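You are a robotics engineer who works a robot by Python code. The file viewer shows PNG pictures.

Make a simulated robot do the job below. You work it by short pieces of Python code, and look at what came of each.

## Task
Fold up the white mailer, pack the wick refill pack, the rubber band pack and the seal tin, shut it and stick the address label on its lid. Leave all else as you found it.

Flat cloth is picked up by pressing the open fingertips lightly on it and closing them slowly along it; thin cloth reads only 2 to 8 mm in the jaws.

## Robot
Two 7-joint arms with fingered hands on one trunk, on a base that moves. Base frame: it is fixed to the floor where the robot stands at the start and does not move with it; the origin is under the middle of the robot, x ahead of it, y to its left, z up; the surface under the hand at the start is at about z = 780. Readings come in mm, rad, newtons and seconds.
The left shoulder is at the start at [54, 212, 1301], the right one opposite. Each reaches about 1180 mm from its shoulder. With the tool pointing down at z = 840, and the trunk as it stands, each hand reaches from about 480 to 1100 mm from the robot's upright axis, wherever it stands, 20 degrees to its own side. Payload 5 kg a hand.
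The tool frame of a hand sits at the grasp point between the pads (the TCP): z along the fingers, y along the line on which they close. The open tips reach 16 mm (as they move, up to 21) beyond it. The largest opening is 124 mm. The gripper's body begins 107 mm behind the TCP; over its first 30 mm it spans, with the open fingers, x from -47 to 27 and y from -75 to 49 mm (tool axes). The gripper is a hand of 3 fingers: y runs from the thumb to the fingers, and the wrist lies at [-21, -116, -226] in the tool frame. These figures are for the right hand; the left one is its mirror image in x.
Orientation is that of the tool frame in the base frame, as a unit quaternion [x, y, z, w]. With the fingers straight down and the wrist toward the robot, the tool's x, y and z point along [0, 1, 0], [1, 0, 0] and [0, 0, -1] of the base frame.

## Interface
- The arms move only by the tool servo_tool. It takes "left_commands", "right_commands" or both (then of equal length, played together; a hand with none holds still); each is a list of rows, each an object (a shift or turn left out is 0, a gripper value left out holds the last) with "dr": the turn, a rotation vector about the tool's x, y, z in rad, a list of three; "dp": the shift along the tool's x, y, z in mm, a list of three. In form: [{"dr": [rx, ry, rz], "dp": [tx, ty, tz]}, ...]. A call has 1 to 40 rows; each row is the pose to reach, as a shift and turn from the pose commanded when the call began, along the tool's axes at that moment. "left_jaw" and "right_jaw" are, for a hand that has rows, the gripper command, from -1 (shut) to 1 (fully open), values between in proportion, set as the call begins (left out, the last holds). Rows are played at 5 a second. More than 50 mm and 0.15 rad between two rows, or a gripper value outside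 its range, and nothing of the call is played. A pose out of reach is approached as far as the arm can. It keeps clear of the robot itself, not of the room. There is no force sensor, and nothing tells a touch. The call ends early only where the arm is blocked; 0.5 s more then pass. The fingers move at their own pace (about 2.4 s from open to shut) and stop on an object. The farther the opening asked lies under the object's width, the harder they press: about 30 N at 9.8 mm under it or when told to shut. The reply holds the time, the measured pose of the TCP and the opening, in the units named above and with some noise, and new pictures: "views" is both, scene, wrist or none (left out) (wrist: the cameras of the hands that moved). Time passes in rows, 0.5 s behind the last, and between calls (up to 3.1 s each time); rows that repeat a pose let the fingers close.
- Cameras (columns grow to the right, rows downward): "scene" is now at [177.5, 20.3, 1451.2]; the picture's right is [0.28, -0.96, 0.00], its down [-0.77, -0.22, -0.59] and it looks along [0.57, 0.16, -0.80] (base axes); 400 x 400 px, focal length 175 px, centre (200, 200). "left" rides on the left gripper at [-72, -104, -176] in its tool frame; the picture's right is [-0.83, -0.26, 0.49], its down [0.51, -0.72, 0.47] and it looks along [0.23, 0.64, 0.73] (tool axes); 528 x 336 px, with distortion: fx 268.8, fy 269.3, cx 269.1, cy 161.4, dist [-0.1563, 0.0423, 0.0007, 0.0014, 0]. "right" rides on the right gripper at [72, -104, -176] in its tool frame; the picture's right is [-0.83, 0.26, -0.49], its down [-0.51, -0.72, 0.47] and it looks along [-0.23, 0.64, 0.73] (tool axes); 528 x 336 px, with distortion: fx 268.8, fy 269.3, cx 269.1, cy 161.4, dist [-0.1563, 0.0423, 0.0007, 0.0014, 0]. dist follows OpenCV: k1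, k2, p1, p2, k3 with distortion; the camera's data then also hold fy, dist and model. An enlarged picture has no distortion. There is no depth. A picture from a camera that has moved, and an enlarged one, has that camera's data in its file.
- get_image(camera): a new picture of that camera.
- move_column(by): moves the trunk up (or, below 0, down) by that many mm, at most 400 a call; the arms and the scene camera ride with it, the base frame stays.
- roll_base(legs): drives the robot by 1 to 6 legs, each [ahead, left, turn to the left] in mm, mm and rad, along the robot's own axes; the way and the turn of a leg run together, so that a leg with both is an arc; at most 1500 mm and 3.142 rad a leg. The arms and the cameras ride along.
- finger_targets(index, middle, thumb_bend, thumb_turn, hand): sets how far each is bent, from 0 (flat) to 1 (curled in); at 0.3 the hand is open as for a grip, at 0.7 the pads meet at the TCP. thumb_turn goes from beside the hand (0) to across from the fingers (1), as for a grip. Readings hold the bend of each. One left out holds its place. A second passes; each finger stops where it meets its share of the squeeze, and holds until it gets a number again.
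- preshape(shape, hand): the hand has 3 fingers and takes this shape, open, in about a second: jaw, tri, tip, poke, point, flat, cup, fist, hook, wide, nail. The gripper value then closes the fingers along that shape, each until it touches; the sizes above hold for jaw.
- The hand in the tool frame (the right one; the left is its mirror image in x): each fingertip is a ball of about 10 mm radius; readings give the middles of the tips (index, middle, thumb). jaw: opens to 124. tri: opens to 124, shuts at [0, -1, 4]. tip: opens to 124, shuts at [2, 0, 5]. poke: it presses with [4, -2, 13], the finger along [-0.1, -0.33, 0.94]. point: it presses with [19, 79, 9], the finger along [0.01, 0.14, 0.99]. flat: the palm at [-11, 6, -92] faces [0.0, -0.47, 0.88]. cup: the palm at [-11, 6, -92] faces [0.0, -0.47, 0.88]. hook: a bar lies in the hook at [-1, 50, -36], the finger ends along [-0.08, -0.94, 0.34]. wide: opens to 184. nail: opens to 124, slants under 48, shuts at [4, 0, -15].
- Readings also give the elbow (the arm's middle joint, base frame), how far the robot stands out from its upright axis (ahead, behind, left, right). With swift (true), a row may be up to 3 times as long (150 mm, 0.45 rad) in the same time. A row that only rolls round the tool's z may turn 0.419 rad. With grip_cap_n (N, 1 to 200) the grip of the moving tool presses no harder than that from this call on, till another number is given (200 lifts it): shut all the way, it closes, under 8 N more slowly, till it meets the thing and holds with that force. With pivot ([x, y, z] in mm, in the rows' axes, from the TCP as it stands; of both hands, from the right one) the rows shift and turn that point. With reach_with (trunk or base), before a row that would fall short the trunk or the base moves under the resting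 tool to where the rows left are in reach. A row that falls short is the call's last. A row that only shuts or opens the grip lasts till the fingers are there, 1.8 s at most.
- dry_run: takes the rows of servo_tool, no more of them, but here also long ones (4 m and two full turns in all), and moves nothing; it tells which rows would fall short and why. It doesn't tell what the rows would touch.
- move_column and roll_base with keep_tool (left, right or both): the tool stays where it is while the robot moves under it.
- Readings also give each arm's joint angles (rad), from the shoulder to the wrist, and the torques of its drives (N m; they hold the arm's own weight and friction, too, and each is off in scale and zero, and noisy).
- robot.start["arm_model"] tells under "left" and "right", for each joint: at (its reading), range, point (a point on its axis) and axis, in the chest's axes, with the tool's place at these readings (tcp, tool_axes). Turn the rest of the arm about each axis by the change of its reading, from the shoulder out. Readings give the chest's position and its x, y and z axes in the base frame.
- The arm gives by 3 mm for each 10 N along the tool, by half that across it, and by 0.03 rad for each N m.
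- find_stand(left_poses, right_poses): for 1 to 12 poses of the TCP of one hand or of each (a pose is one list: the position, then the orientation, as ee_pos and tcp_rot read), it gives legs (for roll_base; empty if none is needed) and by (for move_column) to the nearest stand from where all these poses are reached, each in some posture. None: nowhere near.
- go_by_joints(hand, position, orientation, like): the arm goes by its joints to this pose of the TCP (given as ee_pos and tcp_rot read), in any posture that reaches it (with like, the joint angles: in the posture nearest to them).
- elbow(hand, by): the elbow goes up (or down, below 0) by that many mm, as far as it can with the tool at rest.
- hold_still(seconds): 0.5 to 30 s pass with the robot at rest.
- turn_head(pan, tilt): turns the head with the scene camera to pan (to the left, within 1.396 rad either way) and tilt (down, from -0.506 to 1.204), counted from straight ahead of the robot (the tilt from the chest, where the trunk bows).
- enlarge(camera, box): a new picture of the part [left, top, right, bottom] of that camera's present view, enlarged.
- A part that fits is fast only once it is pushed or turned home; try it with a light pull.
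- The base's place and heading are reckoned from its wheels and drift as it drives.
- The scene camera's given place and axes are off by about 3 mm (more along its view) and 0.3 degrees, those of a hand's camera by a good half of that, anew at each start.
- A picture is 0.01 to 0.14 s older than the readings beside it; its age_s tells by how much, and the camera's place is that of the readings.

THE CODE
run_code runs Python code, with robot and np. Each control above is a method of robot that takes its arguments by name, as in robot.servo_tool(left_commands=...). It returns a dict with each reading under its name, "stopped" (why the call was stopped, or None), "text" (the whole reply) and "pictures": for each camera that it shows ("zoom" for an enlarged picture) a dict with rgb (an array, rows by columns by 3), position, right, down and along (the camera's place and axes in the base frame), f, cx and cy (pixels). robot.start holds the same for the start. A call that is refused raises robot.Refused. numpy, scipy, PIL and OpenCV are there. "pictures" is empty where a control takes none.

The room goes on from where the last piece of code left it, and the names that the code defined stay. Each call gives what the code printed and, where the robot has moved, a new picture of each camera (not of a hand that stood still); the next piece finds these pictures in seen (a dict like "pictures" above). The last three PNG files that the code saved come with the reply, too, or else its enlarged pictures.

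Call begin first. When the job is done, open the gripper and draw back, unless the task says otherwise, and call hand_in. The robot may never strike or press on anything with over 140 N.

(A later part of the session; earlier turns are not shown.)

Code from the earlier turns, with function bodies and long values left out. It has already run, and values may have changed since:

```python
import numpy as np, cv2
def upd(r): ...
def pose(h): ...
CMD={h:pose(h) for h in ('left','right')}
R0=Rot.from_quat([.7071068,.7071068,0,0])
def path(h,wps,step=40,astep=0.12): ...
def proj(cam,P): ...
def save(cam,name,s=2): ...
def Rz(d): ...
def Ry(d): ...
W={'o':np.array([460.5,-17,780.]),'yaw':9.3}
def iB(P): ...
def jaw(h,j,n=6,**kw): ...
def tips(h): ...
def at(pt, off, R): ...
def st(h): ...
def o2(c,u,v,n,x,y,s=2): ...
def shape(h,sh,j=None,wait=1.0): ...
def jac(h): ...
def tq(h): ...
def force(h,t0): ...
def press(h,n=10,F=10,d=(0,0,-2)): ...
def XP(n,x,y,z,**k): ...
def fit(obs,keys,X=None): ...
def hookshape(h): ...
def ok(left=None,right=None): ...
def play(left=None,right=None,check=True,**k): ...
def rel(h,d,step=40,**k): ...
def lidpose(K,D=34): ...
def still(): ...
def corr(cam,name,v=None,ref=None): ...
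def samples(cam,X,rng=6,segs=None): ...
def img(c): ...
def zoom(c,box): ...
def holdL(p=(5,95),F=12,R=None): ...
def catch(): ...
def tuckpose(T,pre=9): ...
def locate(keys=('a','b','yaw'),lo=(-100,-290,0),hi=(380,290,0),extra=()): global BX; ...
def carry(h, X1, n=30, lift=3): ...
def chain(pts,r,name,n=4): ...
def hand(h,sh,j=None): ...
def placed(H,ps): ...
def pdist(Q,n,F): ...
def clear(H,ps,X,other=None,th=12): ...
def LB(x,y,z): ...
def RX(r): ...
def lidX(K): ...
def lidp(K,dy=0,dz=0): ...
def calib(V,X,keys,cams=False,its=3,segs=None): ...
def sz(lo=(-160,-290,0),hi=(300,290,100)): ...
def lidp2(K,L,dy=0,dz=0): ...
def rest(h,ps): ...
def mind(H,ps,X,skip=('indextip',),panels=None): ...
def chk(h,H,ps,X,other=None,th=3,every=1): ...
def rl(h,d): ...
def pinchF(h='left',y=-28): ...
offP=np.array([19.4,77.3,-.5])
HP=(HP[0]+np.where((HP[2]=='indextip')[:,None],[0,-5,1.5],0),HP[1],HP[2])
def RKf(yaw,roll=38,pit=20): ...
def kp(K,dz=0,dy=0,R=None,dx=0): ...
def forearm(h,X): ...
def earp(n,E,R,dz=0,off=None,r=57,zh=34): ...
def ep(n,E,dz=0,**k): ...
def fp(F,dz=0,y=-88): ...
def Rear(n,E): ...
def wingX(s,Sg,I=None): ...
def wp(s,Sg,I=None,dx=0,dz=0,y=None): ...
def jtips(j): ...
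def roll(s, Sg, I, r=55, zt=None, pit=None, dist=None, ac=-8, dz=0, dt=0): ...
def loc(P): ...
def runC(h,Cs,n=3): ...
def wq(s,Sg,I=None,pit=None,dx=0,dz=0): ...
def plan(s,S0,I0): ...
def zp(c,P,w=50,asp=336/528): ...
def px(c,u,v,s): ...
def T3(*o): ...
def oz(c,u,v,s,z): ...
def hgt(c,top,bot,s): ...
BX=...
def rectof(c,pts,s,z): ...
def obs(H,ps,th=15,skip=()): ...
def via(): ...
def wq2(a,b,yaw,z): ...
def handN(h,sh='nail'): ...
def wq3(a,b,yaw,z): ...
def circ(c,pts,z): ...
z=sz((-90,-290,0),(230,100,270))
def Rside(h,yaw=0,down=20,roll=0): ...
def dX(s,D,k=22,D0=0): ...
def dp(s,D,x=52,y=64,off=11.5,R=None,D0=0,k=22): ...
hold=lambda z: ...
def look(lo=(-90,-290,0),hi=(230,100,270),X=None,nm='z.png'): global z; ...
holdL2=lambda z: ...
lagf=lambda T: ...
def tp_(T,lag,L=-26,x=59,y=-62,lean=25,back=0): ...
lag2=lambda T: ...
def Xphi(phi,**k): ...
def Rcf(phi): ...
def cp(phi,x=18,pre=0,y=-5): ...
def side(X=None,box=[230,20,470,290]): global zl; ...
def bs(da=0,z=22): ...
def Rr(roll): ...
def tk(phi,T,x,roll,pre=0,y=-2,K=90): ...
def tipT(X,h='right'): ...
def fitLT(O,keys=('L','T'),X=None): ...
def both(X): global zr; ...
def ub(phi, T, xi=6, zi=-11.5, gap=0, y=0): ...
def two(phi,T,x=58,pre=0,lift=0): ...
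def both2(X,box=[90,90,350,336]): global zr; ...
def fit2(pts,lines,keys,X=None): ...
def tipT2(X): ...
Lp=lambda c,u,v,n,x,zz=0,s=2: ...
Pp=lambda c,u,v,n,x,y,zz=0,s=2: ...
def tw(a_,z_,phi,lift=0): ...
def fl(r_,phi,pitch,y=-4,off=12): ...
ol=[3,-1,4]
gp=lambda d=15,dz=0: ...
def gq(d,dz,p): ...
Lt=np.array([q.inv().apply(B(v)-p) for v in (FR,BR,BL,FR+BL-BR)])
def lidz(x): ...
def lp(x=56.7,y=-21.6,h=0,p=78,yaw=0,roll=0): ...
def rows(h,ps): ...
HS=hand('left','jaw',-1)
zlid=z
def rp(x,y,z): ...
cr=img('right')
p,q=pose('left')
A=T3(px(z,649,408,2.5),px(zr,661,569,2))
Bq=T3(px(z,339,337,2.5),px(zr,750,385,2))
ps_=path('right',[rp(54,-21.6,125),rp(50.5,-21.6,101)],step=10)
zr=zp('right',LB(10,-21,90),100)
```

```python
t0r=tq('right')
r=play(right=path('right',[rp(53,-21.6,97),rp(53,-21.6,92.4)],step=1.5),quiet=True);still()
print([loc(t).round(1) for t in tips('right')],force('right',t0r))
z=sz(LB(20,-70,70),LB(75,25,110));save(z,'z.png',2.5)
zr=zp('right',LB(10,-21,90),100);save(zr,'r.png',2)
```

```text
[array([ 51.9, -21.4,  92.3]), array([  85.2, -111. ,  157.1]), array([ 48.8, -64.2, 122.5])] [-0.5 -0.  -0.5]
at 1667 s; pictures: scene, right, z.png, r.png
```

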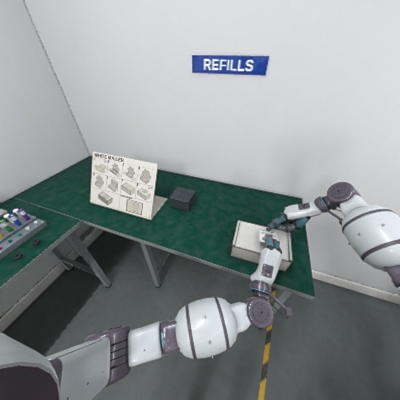

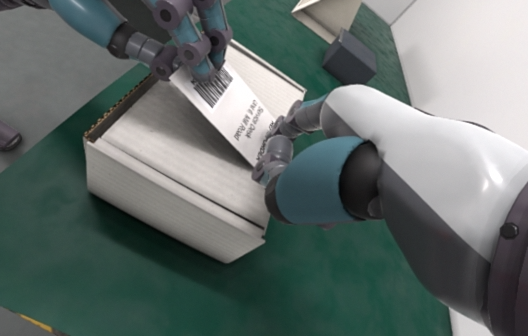

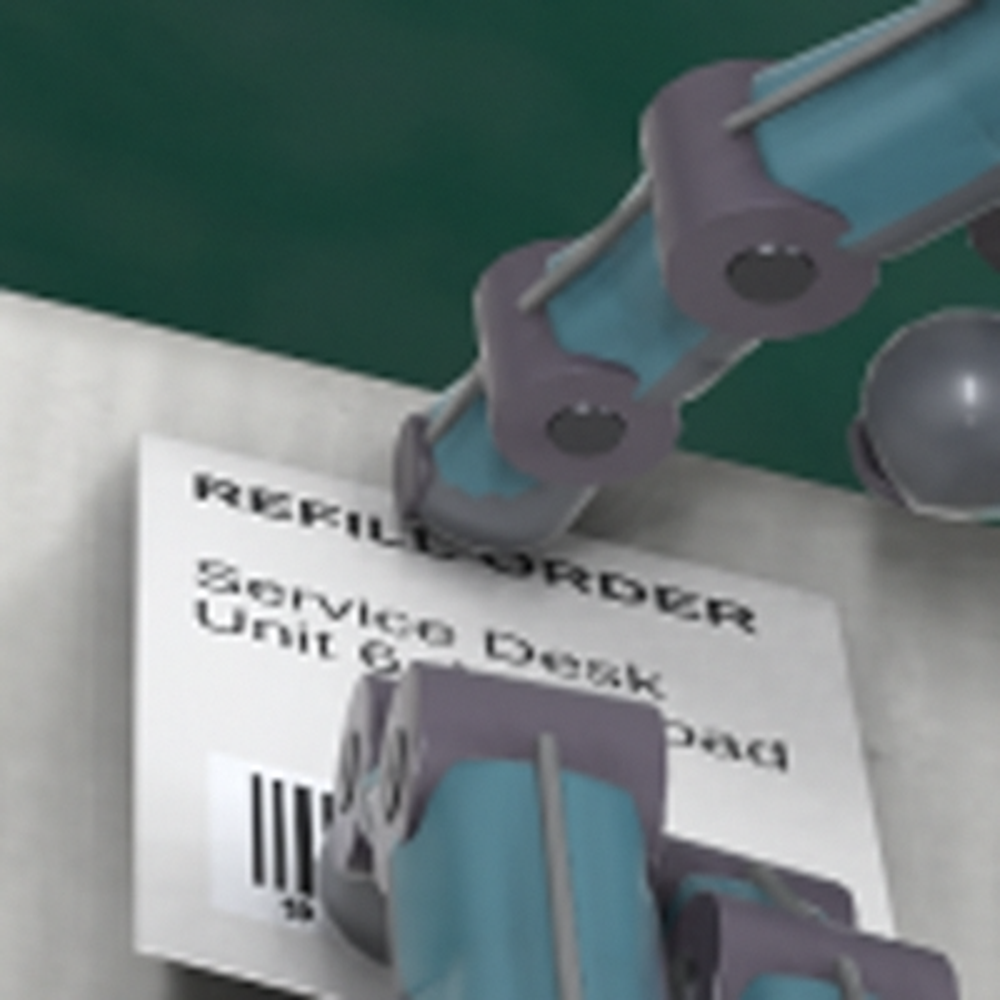

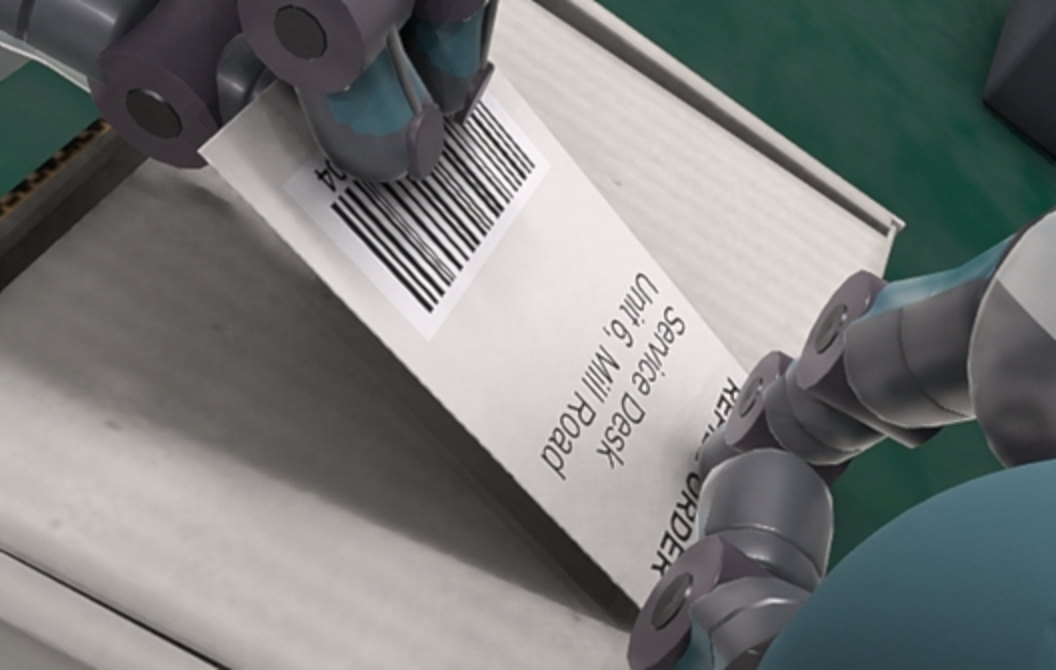

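```python
r=play(right=[rp(52.5,-21.6,91.2)]*3,quiet=True);still()
print([loc(t).round(1) for t in tips('right')],force('right',t0r))
z=sz(LB(20,-70,70),LB(75,25,110));save(z,'z0.png',2.5)
upd(robot.finger_targets(index=0.58,middle=0.58,thumb_bend=0.68,hand='left'));still()
st('left');print([loc(t).round(1) for t in tips('left')])
look((-80,-200,60),(100,-30,150),nm='z.png')
zr=zp('right',LB(-10,-21,95),110);save(zr,'r.png',2)
```

```text
[array([ 53.1, -22.6,  91. ]), array([  84.9, -111. ,  156. ]), array([ 48.5, -64.2, 121.5])] [-0.1  0.5 -1.6]
left bend [0.57, 0.57, 0.68, 1.0] tips(tool) [[-8.3, 29.0, 5.1], [14.9, 29.5, 4.9], [0.9, -14.1, 3.5]] 
  tips(work) [[-18.9, -131.8, 142.8], [-18.2, -108.6, 143.3], [-32.7, -122.2, 102.0]] q [0.621, 0.22, -1.051, 1.7, 1.545, 1.045, -1.442]
[array([-27.5, -33. , 142.8]), array([-27.6,  -9.8, 143.3]), array([-41.6, -23.8, 102. ])]
at 1670 s; pictures: scene, right, left, z0.png, z.png, r.png
```

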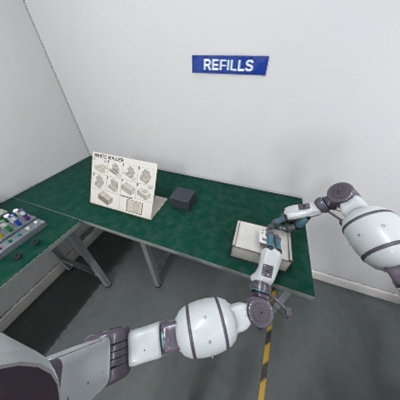

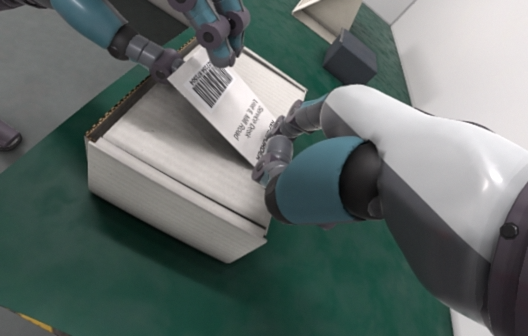

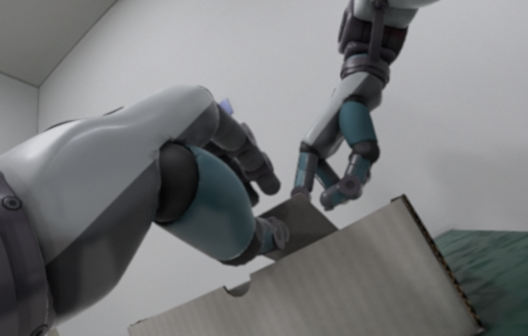

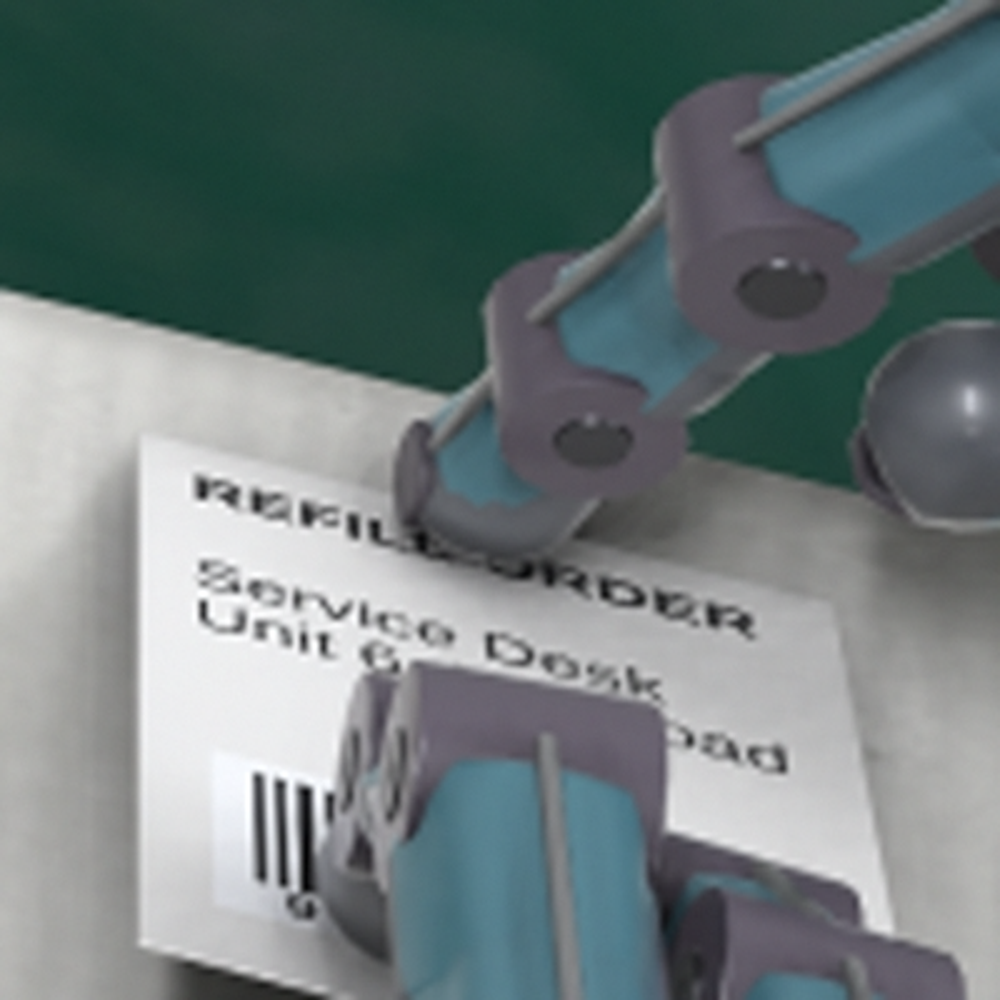

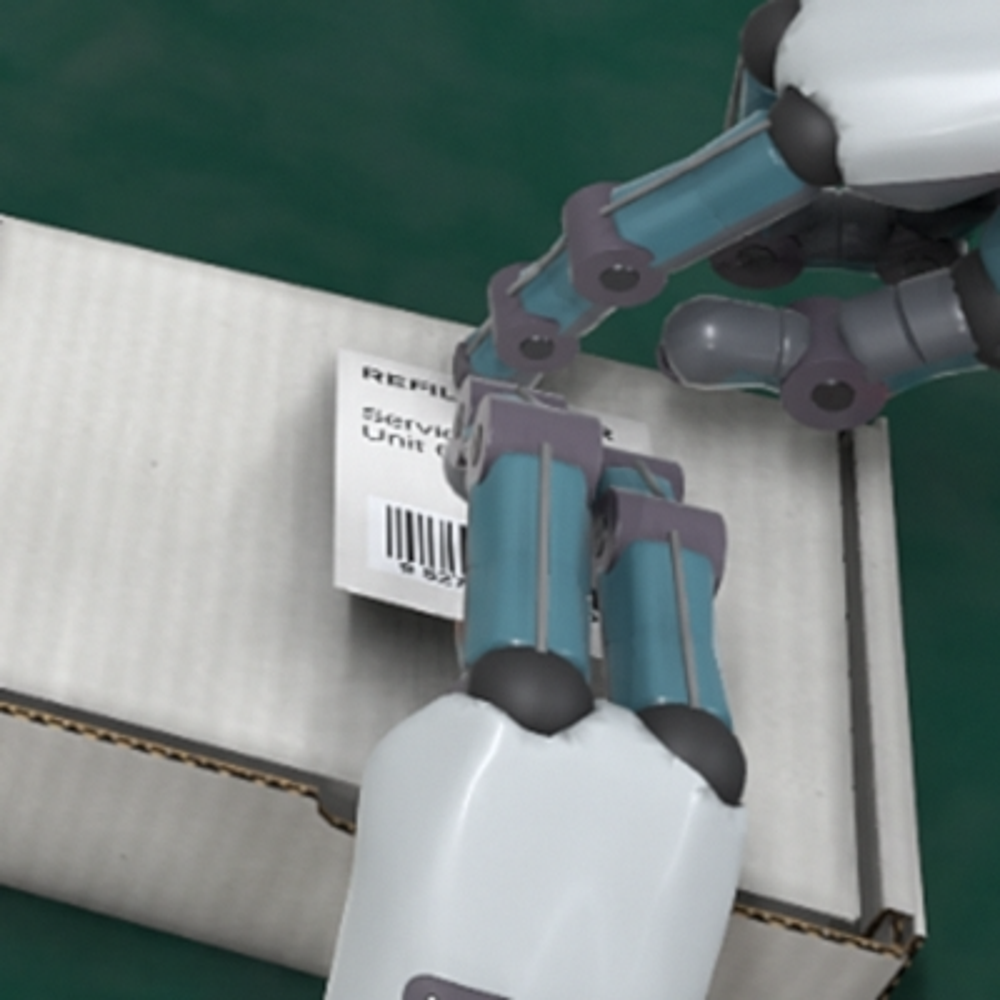

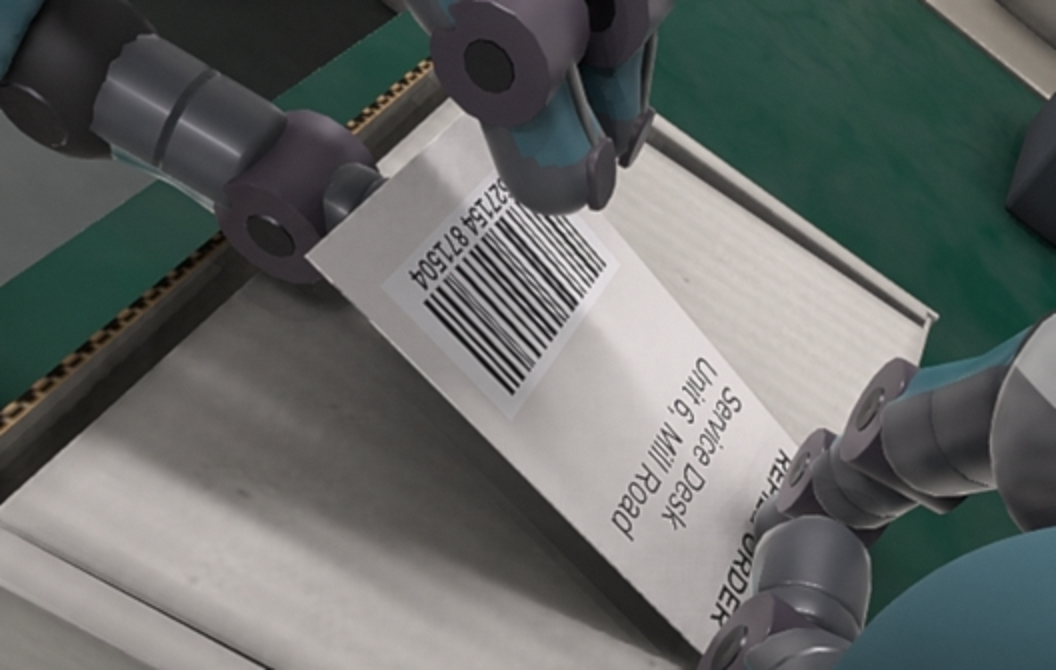

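```python
r=play(right=[rp(52,-21.6,90.5)]*2,quiet=True)
pL=CMD['left']
dvec=lambda d:Rz(W['yaw']).apply(Rz(BX['yaw']).apply(d))
r=play(left=path('left',[(pL[0]+dvec([-10,0,0]),pL[1])],step=2),quiet=True);still()
print([loc(t).round(1) for t in tips('left')],[loc(t).round(1) for t in tips('right')],force('right',t0r))
look((-80,-200,60),(100,-30,150),nm='z.png')
zr=zp('right',LB(-10,-21,95),110);save(zr,'r.png',2)
```

```text
[array([-37.3, -32.2, 142.4]), array([-37.7,  -9.1, 143.1]), array([-51.4, -23.1, 101.6])] [array([ 52.2, -21.6,  91. ]), array([  85.3, -111. ,  155.9]), array([ 48.7, -64.2, 121.5])] [-0.8 -0.2 -0.1]
at 1673 s; pictures: scene, left, z.png, r.png
```

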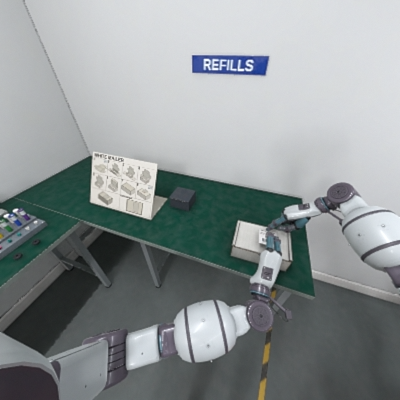

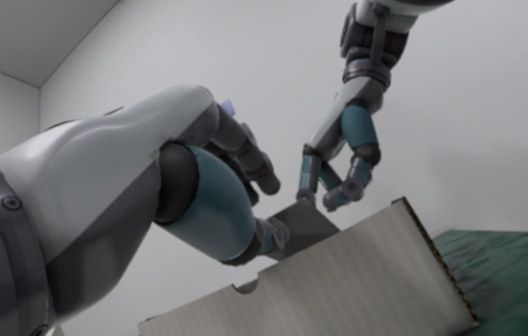

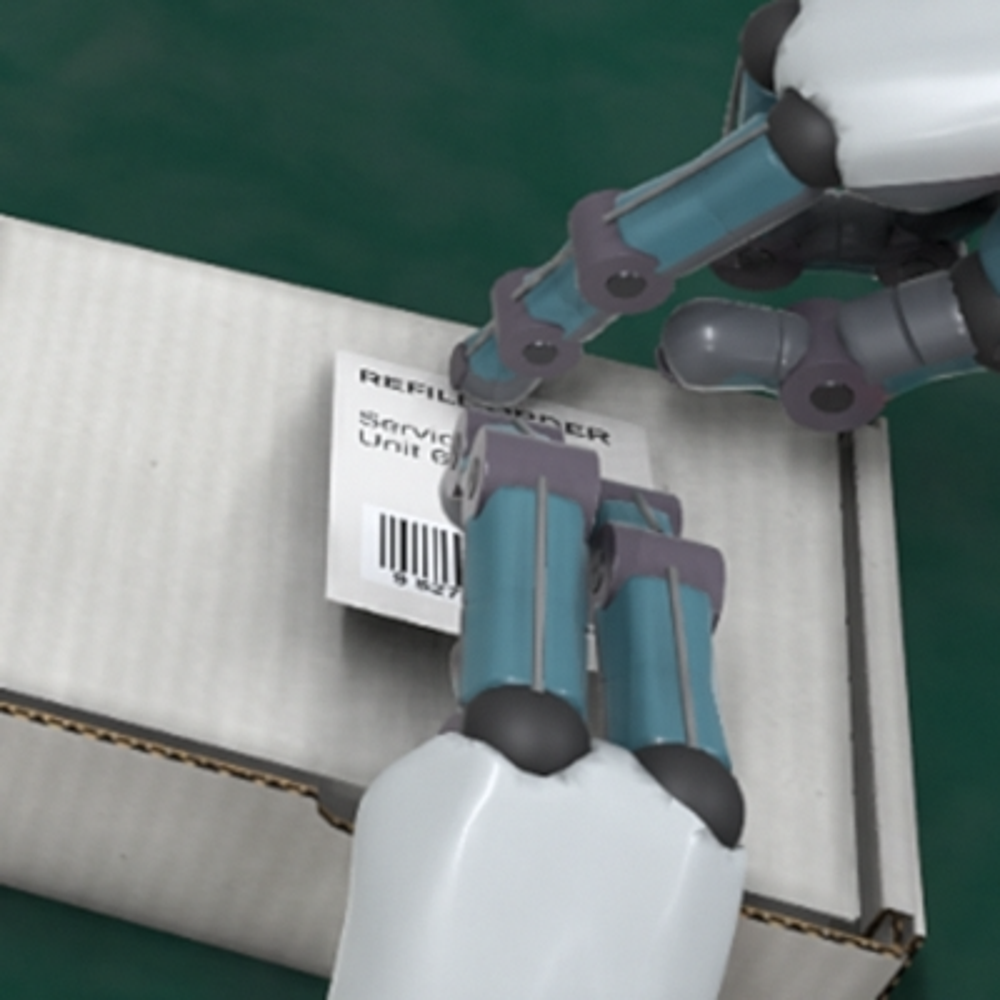

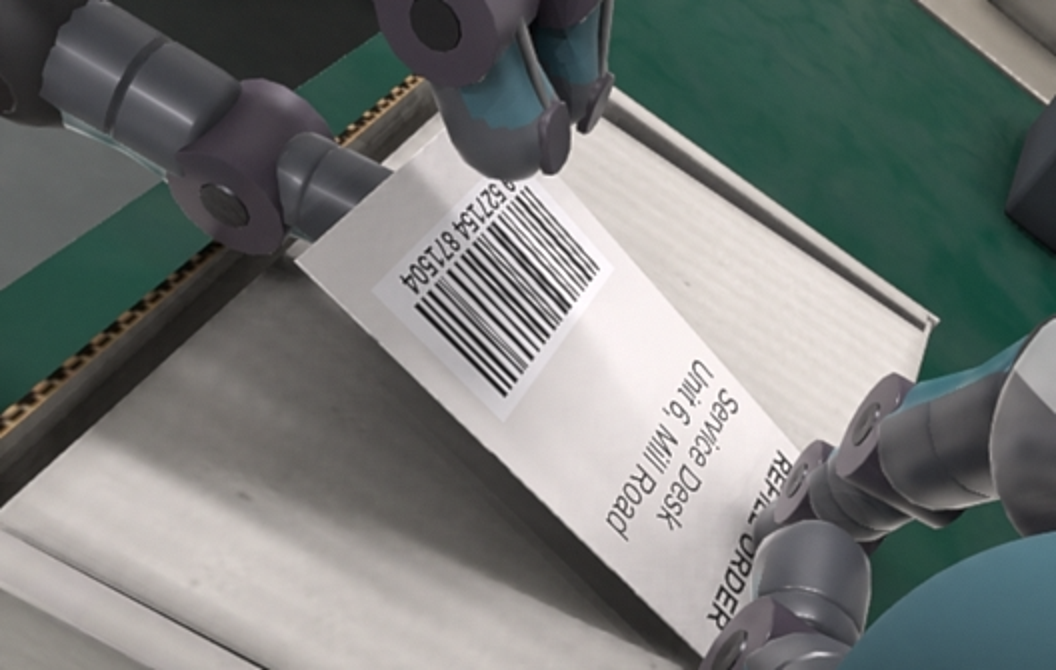

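```python
r=play(left=path('left',[(pL[0]+dvec([-22,0,-1]),pL[1]),(pL[0]+dvec([-34,0,-1]),pL[1])],step=1.5),quiet=True);still()
print([loc(t).round(1) for t in tips('left')],[loc(t).round(1) for t in tips('right')],force('right',t0r))
look((-80,-200,60),(100,-30,150),nm='z.png')
zr=zp('right',LB(-10,-21,85),110);save(zr,'r.png',2)
```

```text
[array([-62.1, -32.9, 141.9]), array([-62.5,  -9.8, 142.6]), array([-76.2, -23.7, 101.1])] [array([ 52.7, -21.4,  90.8]), array([  85.2, -111. ,  155.9]), array([ 48.9, -64.1, 121.4])] [-0.7 -0.1 -0.6]
at 1678 s; pictures: scene, left, z.png, r.png
```

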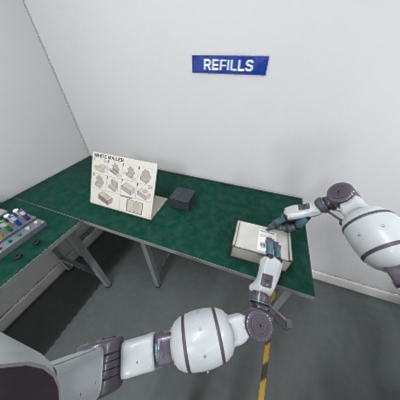

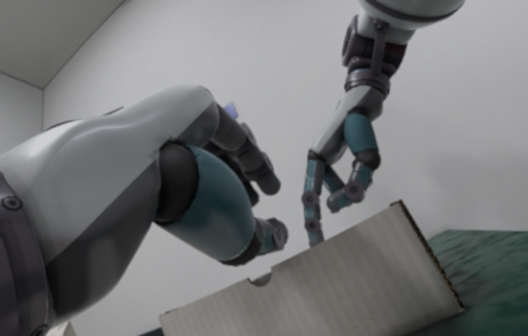

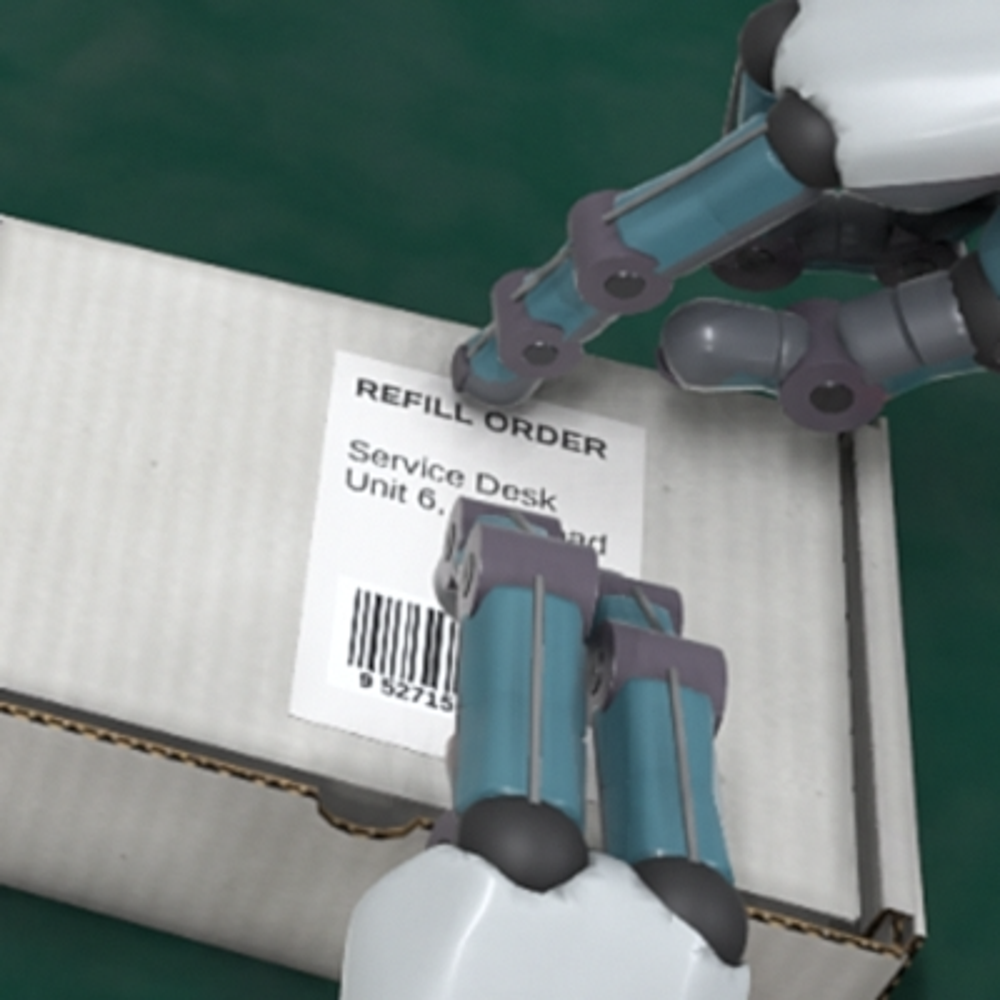

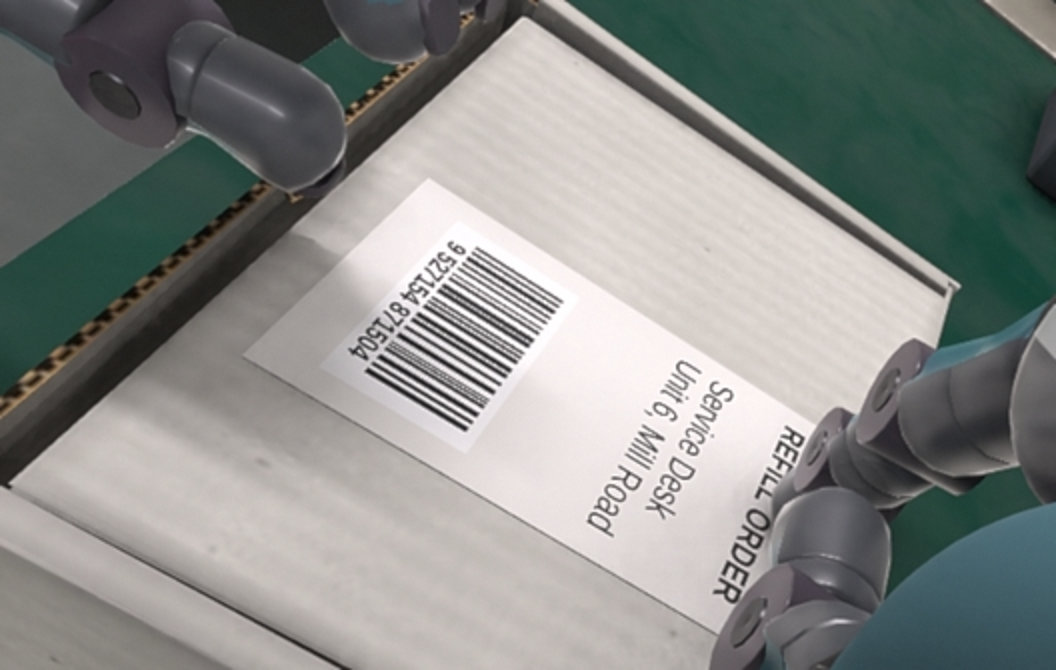

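```python
for u,v,h_ in((336,350,79.8),(645,427,79.8),(289,714,75.7)): print(loc(oz(z,u,v,2.5,h_)).round(1))
p_=CMD['left']
r=play(left=path('left',[(p_[0]+dvec([-50,0,25]),p_[1]),at([-60,150,230],ol,Rz(-3)*Ry(-55)*R0)],step=25),quiet=True);still()
look((-80,-200,60),(100,-30,150),nm='z.png')
```

```text
[54.3 16.2 79.8]
[ 53.6 -59.3  79.8]
[-58.4  17.8  75.7]
at 1682 s; pictures: scene, left, z.png
```

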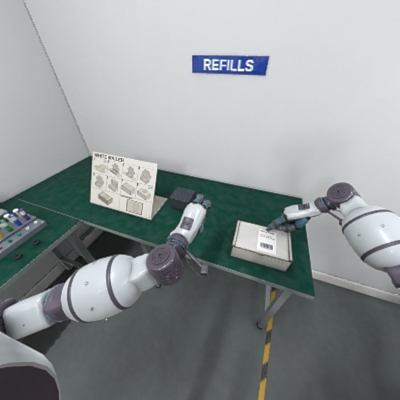

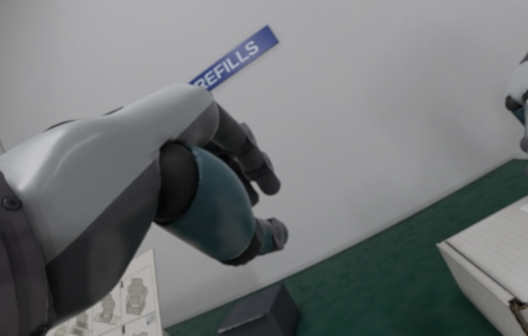

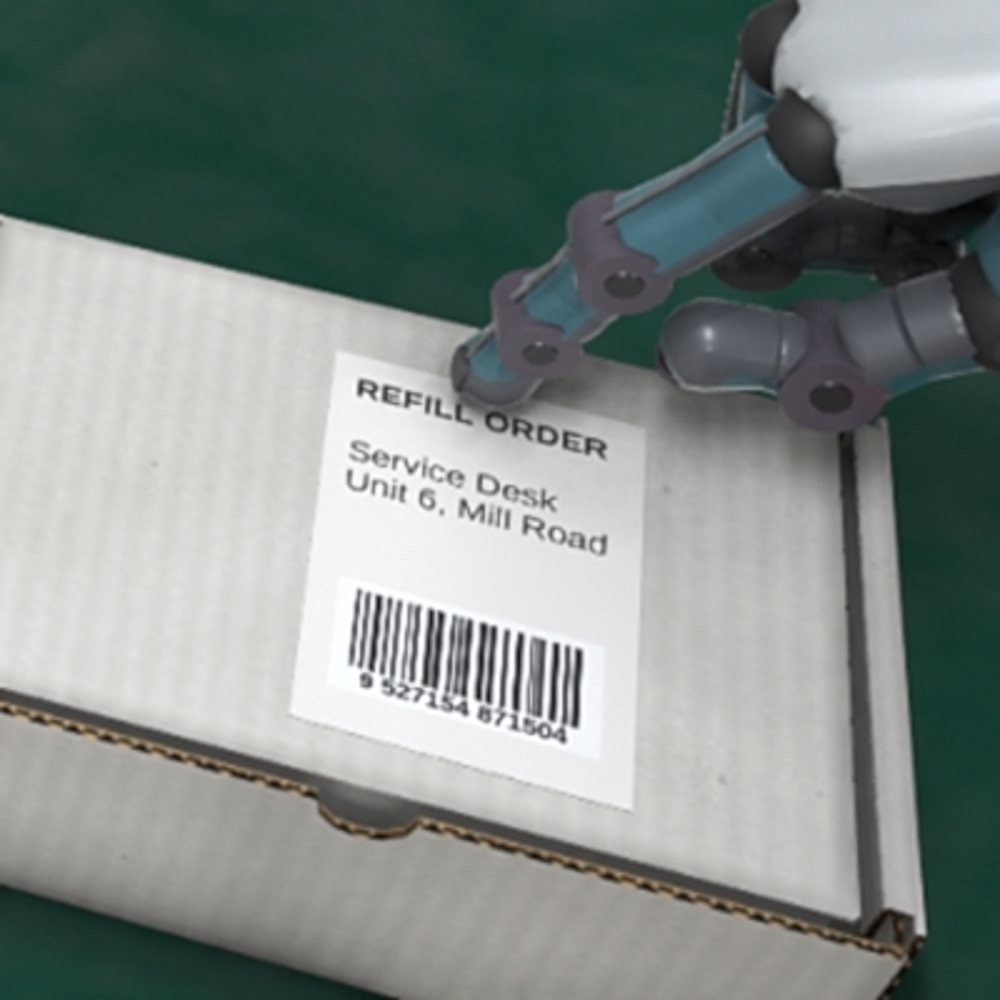

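```python
r=play(right=path('right',[rp(52,-21.6,100),rp(42,-21,100),rp(42,-21,93)],step=4),quiet=True);still()
press('right',n=8,F=7,d=(0,0,-1.5));still()
r=play(right=path('right',[rp(42,-21,102),rp(-1,-21,100),rp(-1,-21,91)],step=6),quiet=True);still()
press('right',n=8,F=8,d=(0,0,-1.5));still()
look((-80,-200,60),(100,-30,150),nm='z.png')
```

```text
cmd [  67.6 -200.1   87. ] err [-1.3 -1.4  1.3] tipz [ 92.1 157.2 122.7] F [-0.  -0.3 -0.5]
cmd [  67.6 -200.1   85.5] err [0.2 0.5 0.7] tipz [ 90.  155.1 120.6] F [ 0.9 -0.4 -1.1]
cmd [  67.6 -200.1   84. ] err [-1.  -0.7  1.2] tipz [ 89.  154.1 119.6] F [ 0.5 -0.3 -1.2]
cmd [  67.6 -200.1   82.5] err [-1.2  0.2  0.5] tipz [ 88.4 151.8 117.4] F [ 1.  -0.6 -2.1]
cmd [  67.6 -200.1   81. ] err [-1.2  0.   1.9] tipz [ 87.7 151.7 117.5] F [ 0.4  0.4 -4.6]
cmd [  67.6 -200.1   79.5] err [-1.4 -0.2  3.3] tipz [ 87.7 151.6 117.4] F [ 0.2  0.3 -5.8]
cmd [  67.6 -200.1   78. ] err [-2.3 -0.3  4.6] tipz [ 88.3 151.3 117.4] F [ 0.8  0.3 -6.6]
cmd [  67.6 -200.1   76.5] err [-0.1  0.6  4.7] tipz [ 86.1 149.8 116.1] F [-1.4 -0.5 -7.9]
cmd [  24.6 -198.6   85. ] err [-1.1 -0.9  1.2] tipz [ 90.7 155.1 120.5] F [ 1.7  0.5 -0.1]
cmd [  24.6 -198.6   83.5] err [-0.5 -1.3  1.9] tipz [ 89.9 154.3 119.7] F [ 1.   1.1 -0.9]
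cmd [  24.6 -198.6   82. ] err [-0.4 -1.6  0.2] tipz [ 85.9 151.1 116.6] F [ 0.6  1.  -1.6]
cmd [  24.6 -198.6   80.5] err [-1.9  0.4  1.7] tipz [ 86.1 151.  116.7] F [ 0.4  0.7 -2. ]
cmd [  24.6 -198.6   79. ] err [-1.9 -0.5  2.4] tipz [ 86.7 150.2 116. ] F [ 0.1  1.1 -4.5]
cmd [  24.6 -198.6   77.5] err [-2.1 -0.7  3.4] tipz [ 85.7 149.6 115.7] F [-0.3  2.  -5.6]
cmd [  24.6 -198.6   76. ] err [-1.3  0.3  4.5] tipz [ 85.5 149.1 115.4] F [-0.1  2.  -8. ]
at 1697 s; pictures: scene, right, z.png
```

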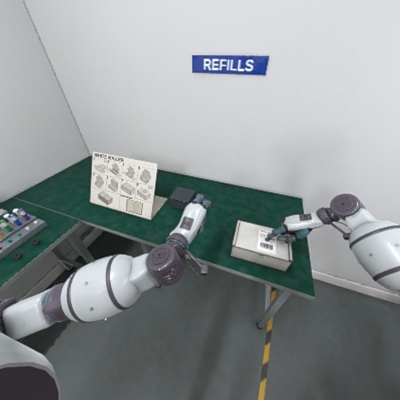

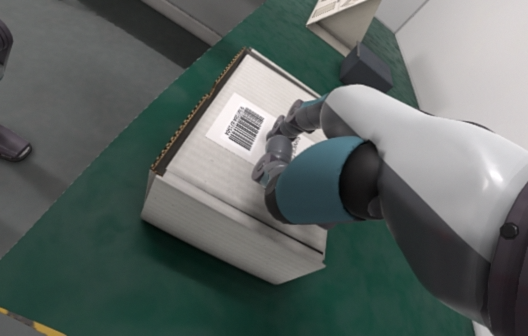

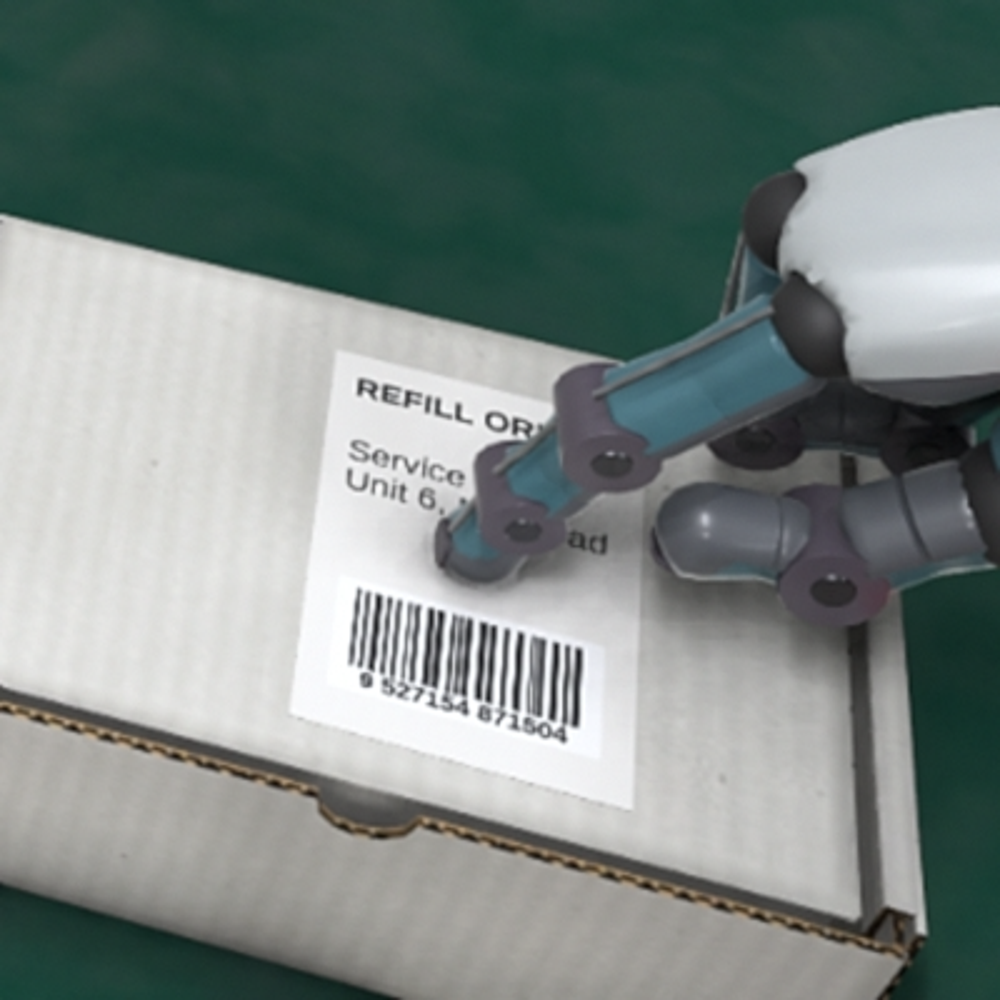

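```python
def dab(x,y,dep=3.0):
    h0=lidz(x)
    cur=loc(iB(CMD['right'][0]+CMD['right'][1].apply(offP)))
    play(right=path('right',[rp(cur[0],cur[1],101),rp(x,y,101),rp(x,y,h0+14)],step=10)+[rp(x,y,h0+14)],quiet=True)
    t0=tq('right')
    play(right=path('right',[rp(x,y,h0+dep)],step=2)+[rp(x,y,h0+dep)]*4,quiet=True)
    print((x,y),loc(tips('right')[0]).round(1),force('right',t0))
for x,y in((-44,-21),(-46,5),(-46,-47),(-2,-47),(42,-47),(42,5),(-2,5)): dab(x,y)
cur=loc(tips('right')[0])
r=play(right=path('right',[rp(-2,5,110),rp(40,-130,150)],step=12),quiet=True);still()
look((-80,-200,60),(100,-30,150),nm='z.png')
```

```text
(-44, -21) [-45.6 -20.1  85.7] [ 1.2  1.6 -8.9]
(-46, 5) [-46.5   6.1  82.7] [ 0.8  1.9 -8.7]
(-46, -47) [-46.4 -46.8  85.6] [-1.8  0.3 -6. ]
(-2, -47) [ -2.4 -47.6  85.2] [ 0.3  0.9 -7.3]
(42, -47) [ 41.6 -46.6  88.2] [ 0.7  1.9 -6. ]
(42, 5) [40.7  5.8 86.6] [ 0.1  1.8 -6.9]
(-2, 5) [-3.4  4.9 86.7] [-0.7 -0.2 -7.5]
at 1733 s; pictures: scene, right, z.png
```

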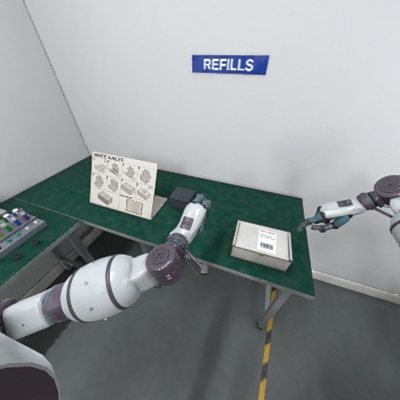

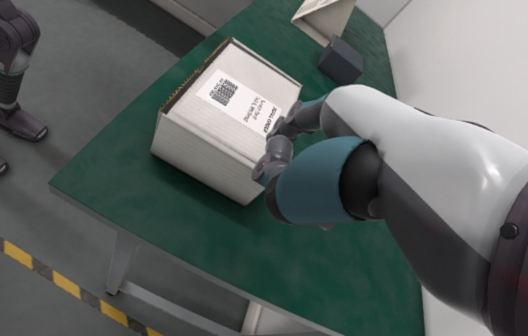

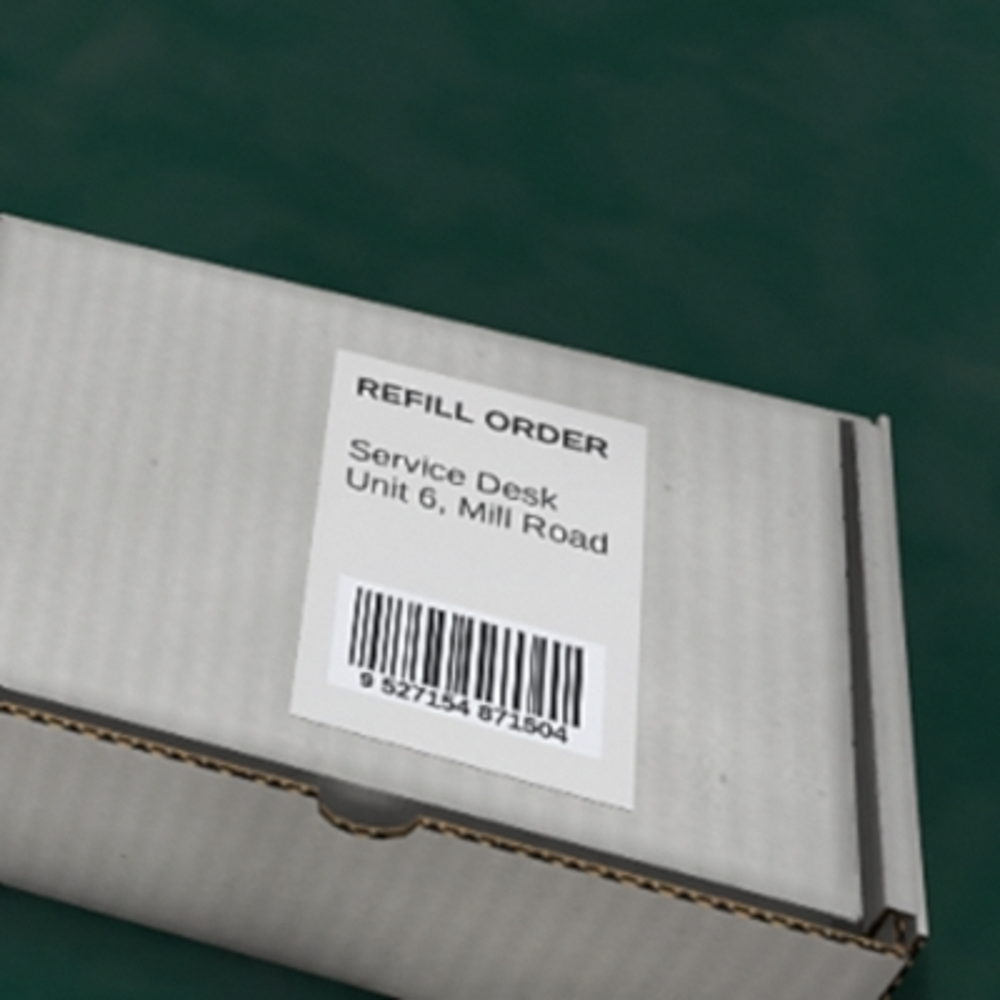

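```python
zb=z
play(right=path('right',[rp(-10,-21,112),rp(-10,-21,93)],step=12)+[rp(-10,-21,93)],quiet=True)
t0=tq('right')
play(right=path('right',[rp(-10,-21,85.6)],step=2)+[rp(-10,-21,85.6)]*2,quiet=True)
print(loc(tips('right')[0]).round(1),force('right',t0))
play(right=path('right',[rp(-2,-21,85.9)],step=1),quiet=True)
print(loc(tips('right')[0]).round(1),force('right',t0))
r=play(right=path('right',[rp(-2,-21,110),rp(40,-130,150)],step=12),quiet=True);still()
look((-80,-200,60),(100,-30,150),nm='z.png')
import cv2
g=lambda c:cv2.cvtColor(c['rgb'].astype(np.uint8),cv2.COLOR_RGB2GRAY).astype(np.float32)
for nm,(u0,v0,u1,v1) in {'label':(135,150,250,300),'notch':(110,305,190,350),'corner':(325,345,385,395)}.items():
    print(nm,np.round(cv2.phaseCorrelate(g(zb)[v0:v1,u0:u1].copy(),g(z)[v0:v1,u0:u1].copy(),cv2.createHanningWindow((u1-u0,v1-v0),cv2.CV_32F))[0],2))
```

```text
[-10.7 -20.4  87.2] [-0.6  0.9 -1.7]
[ -5.  -22.   86.1] [-1.1  0.8 -0.9]
label [-0.1  0.1]
notch [-0.2  0.5]
corner [-0.4 -0.1]
at 1744 s; pictures: scene, right, z.png
```

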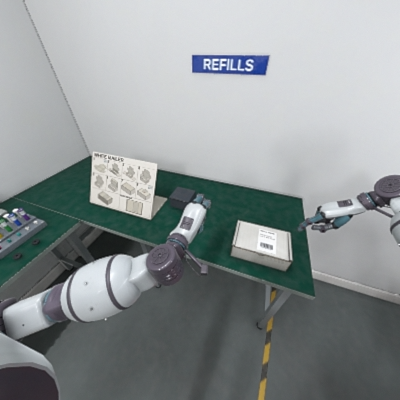

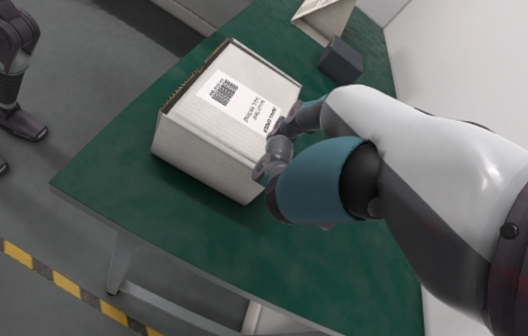

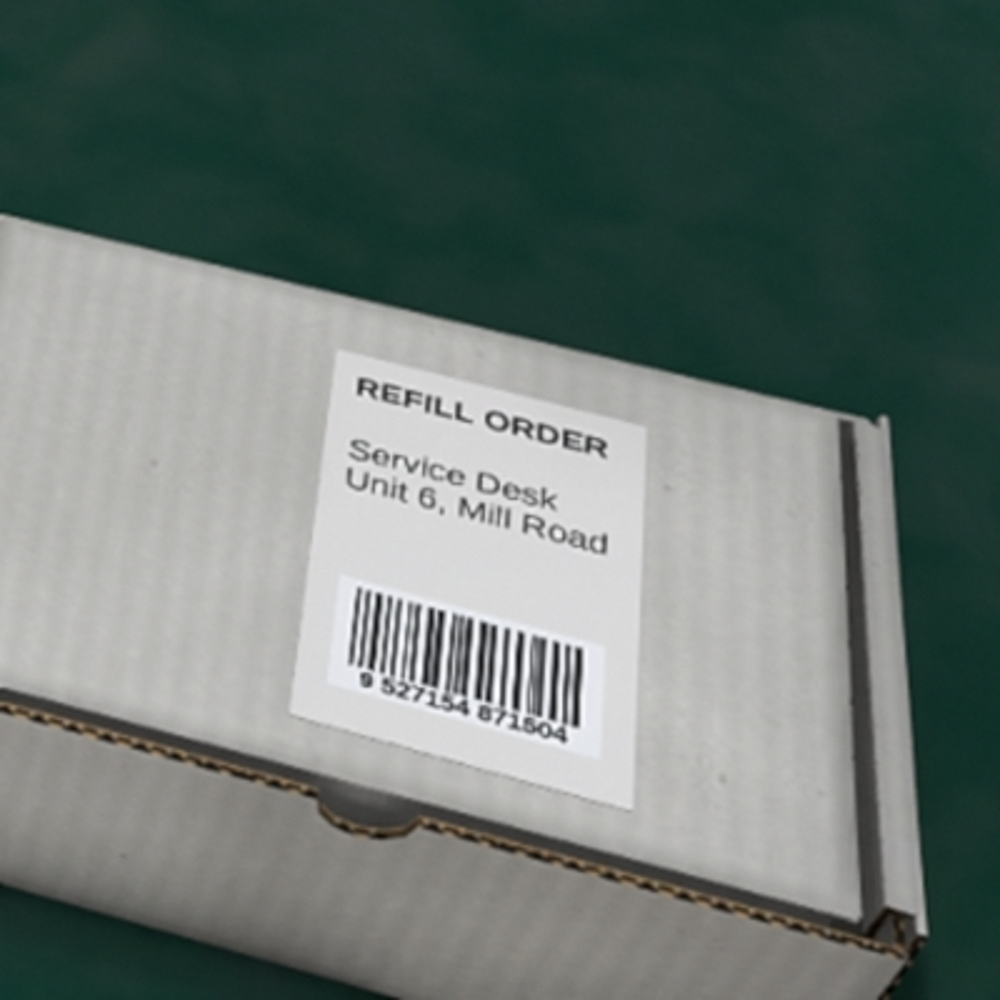

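```python
dab(-2,-21,dep=-1.0);upd(robot.hold_still(seconds=1.5))
r=play(right=path('right',[rp(-2,-21,112),rp(0,-120,200),rp(-60,-230,270)],step=20),quiet=True)
shape('right','jaw',wait=2.5);jaw('right',1,6,grip_cap_n=200)
shape('left','jaw',wait=2.0);jaw('left',1,6,grip_cap_n=200)
r=play(left=path('left',[at([-140,200,290],ol,Rz(-3)*Ry(-40)*R0)],step=25),quiet=True)
upd(robot.hold_still(seconds=8))
st('left');st('right')
look((-90,-240,0),(110,40,90),nm='z.png')
c6=sz((-130,-330,0),(500,800,200));save(c6,'all.png',2.5)
cr=img('right');save(cr,'r.png',2)
```

```text
(-2, -21) [ -2.2 -20.5  84.2] [ -0.4   2.2 -11.7]
right jaw [0.31, 0.3, 0.33, 0.97] [[7.9, 70.6, 4.3], [-15.0, 70.6, 5.4], [0.1, -73.7, 2.2]]
left jaw [0.3, 0.3, 0.33, 0.97] [[-9.7, 71.3, 3.5], [16.4, 70.6, 5.5], [0.1, -72.7, 2.0]]
left hand would fall short: row 3, 4, 5 (row 3: joint 4 at its end (1 is at the shoulder); short by 7.0 mm and 0.017 rad; the last pose is in reach with the trunk moved by 50.0 mm; with reach_with the robot looks for a place from which the rows are in reach)
left fingertips at the last pose, as now bent (base frame): [[344.0, 150.0, 1115.0], [342.0, 175.0, 1115.0], [233.0, 147.0, 1025.0]]
Traceback (most recent call last):
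  File "code247", line 5, in <module>
    r=play(left=path('left',[at([-140,200,290],ol,Rz(-3)*Ry(-40)*R0)],step=25),quiet=True)
  File "code35", line 15, in play
    if check and max(len(v) for v in(left,right) if v)>1 and not ok(left,right): raise RuntimeError('dry run short; not moved')
                                                                                 ^^^^^^^^^^^^^^^^^^^^^^^^^^^^^^^^^^^^^^^^^^^^^^
RuntimeError: dry run short; not moved
at 1765 s; pictures: scene, right, left
```

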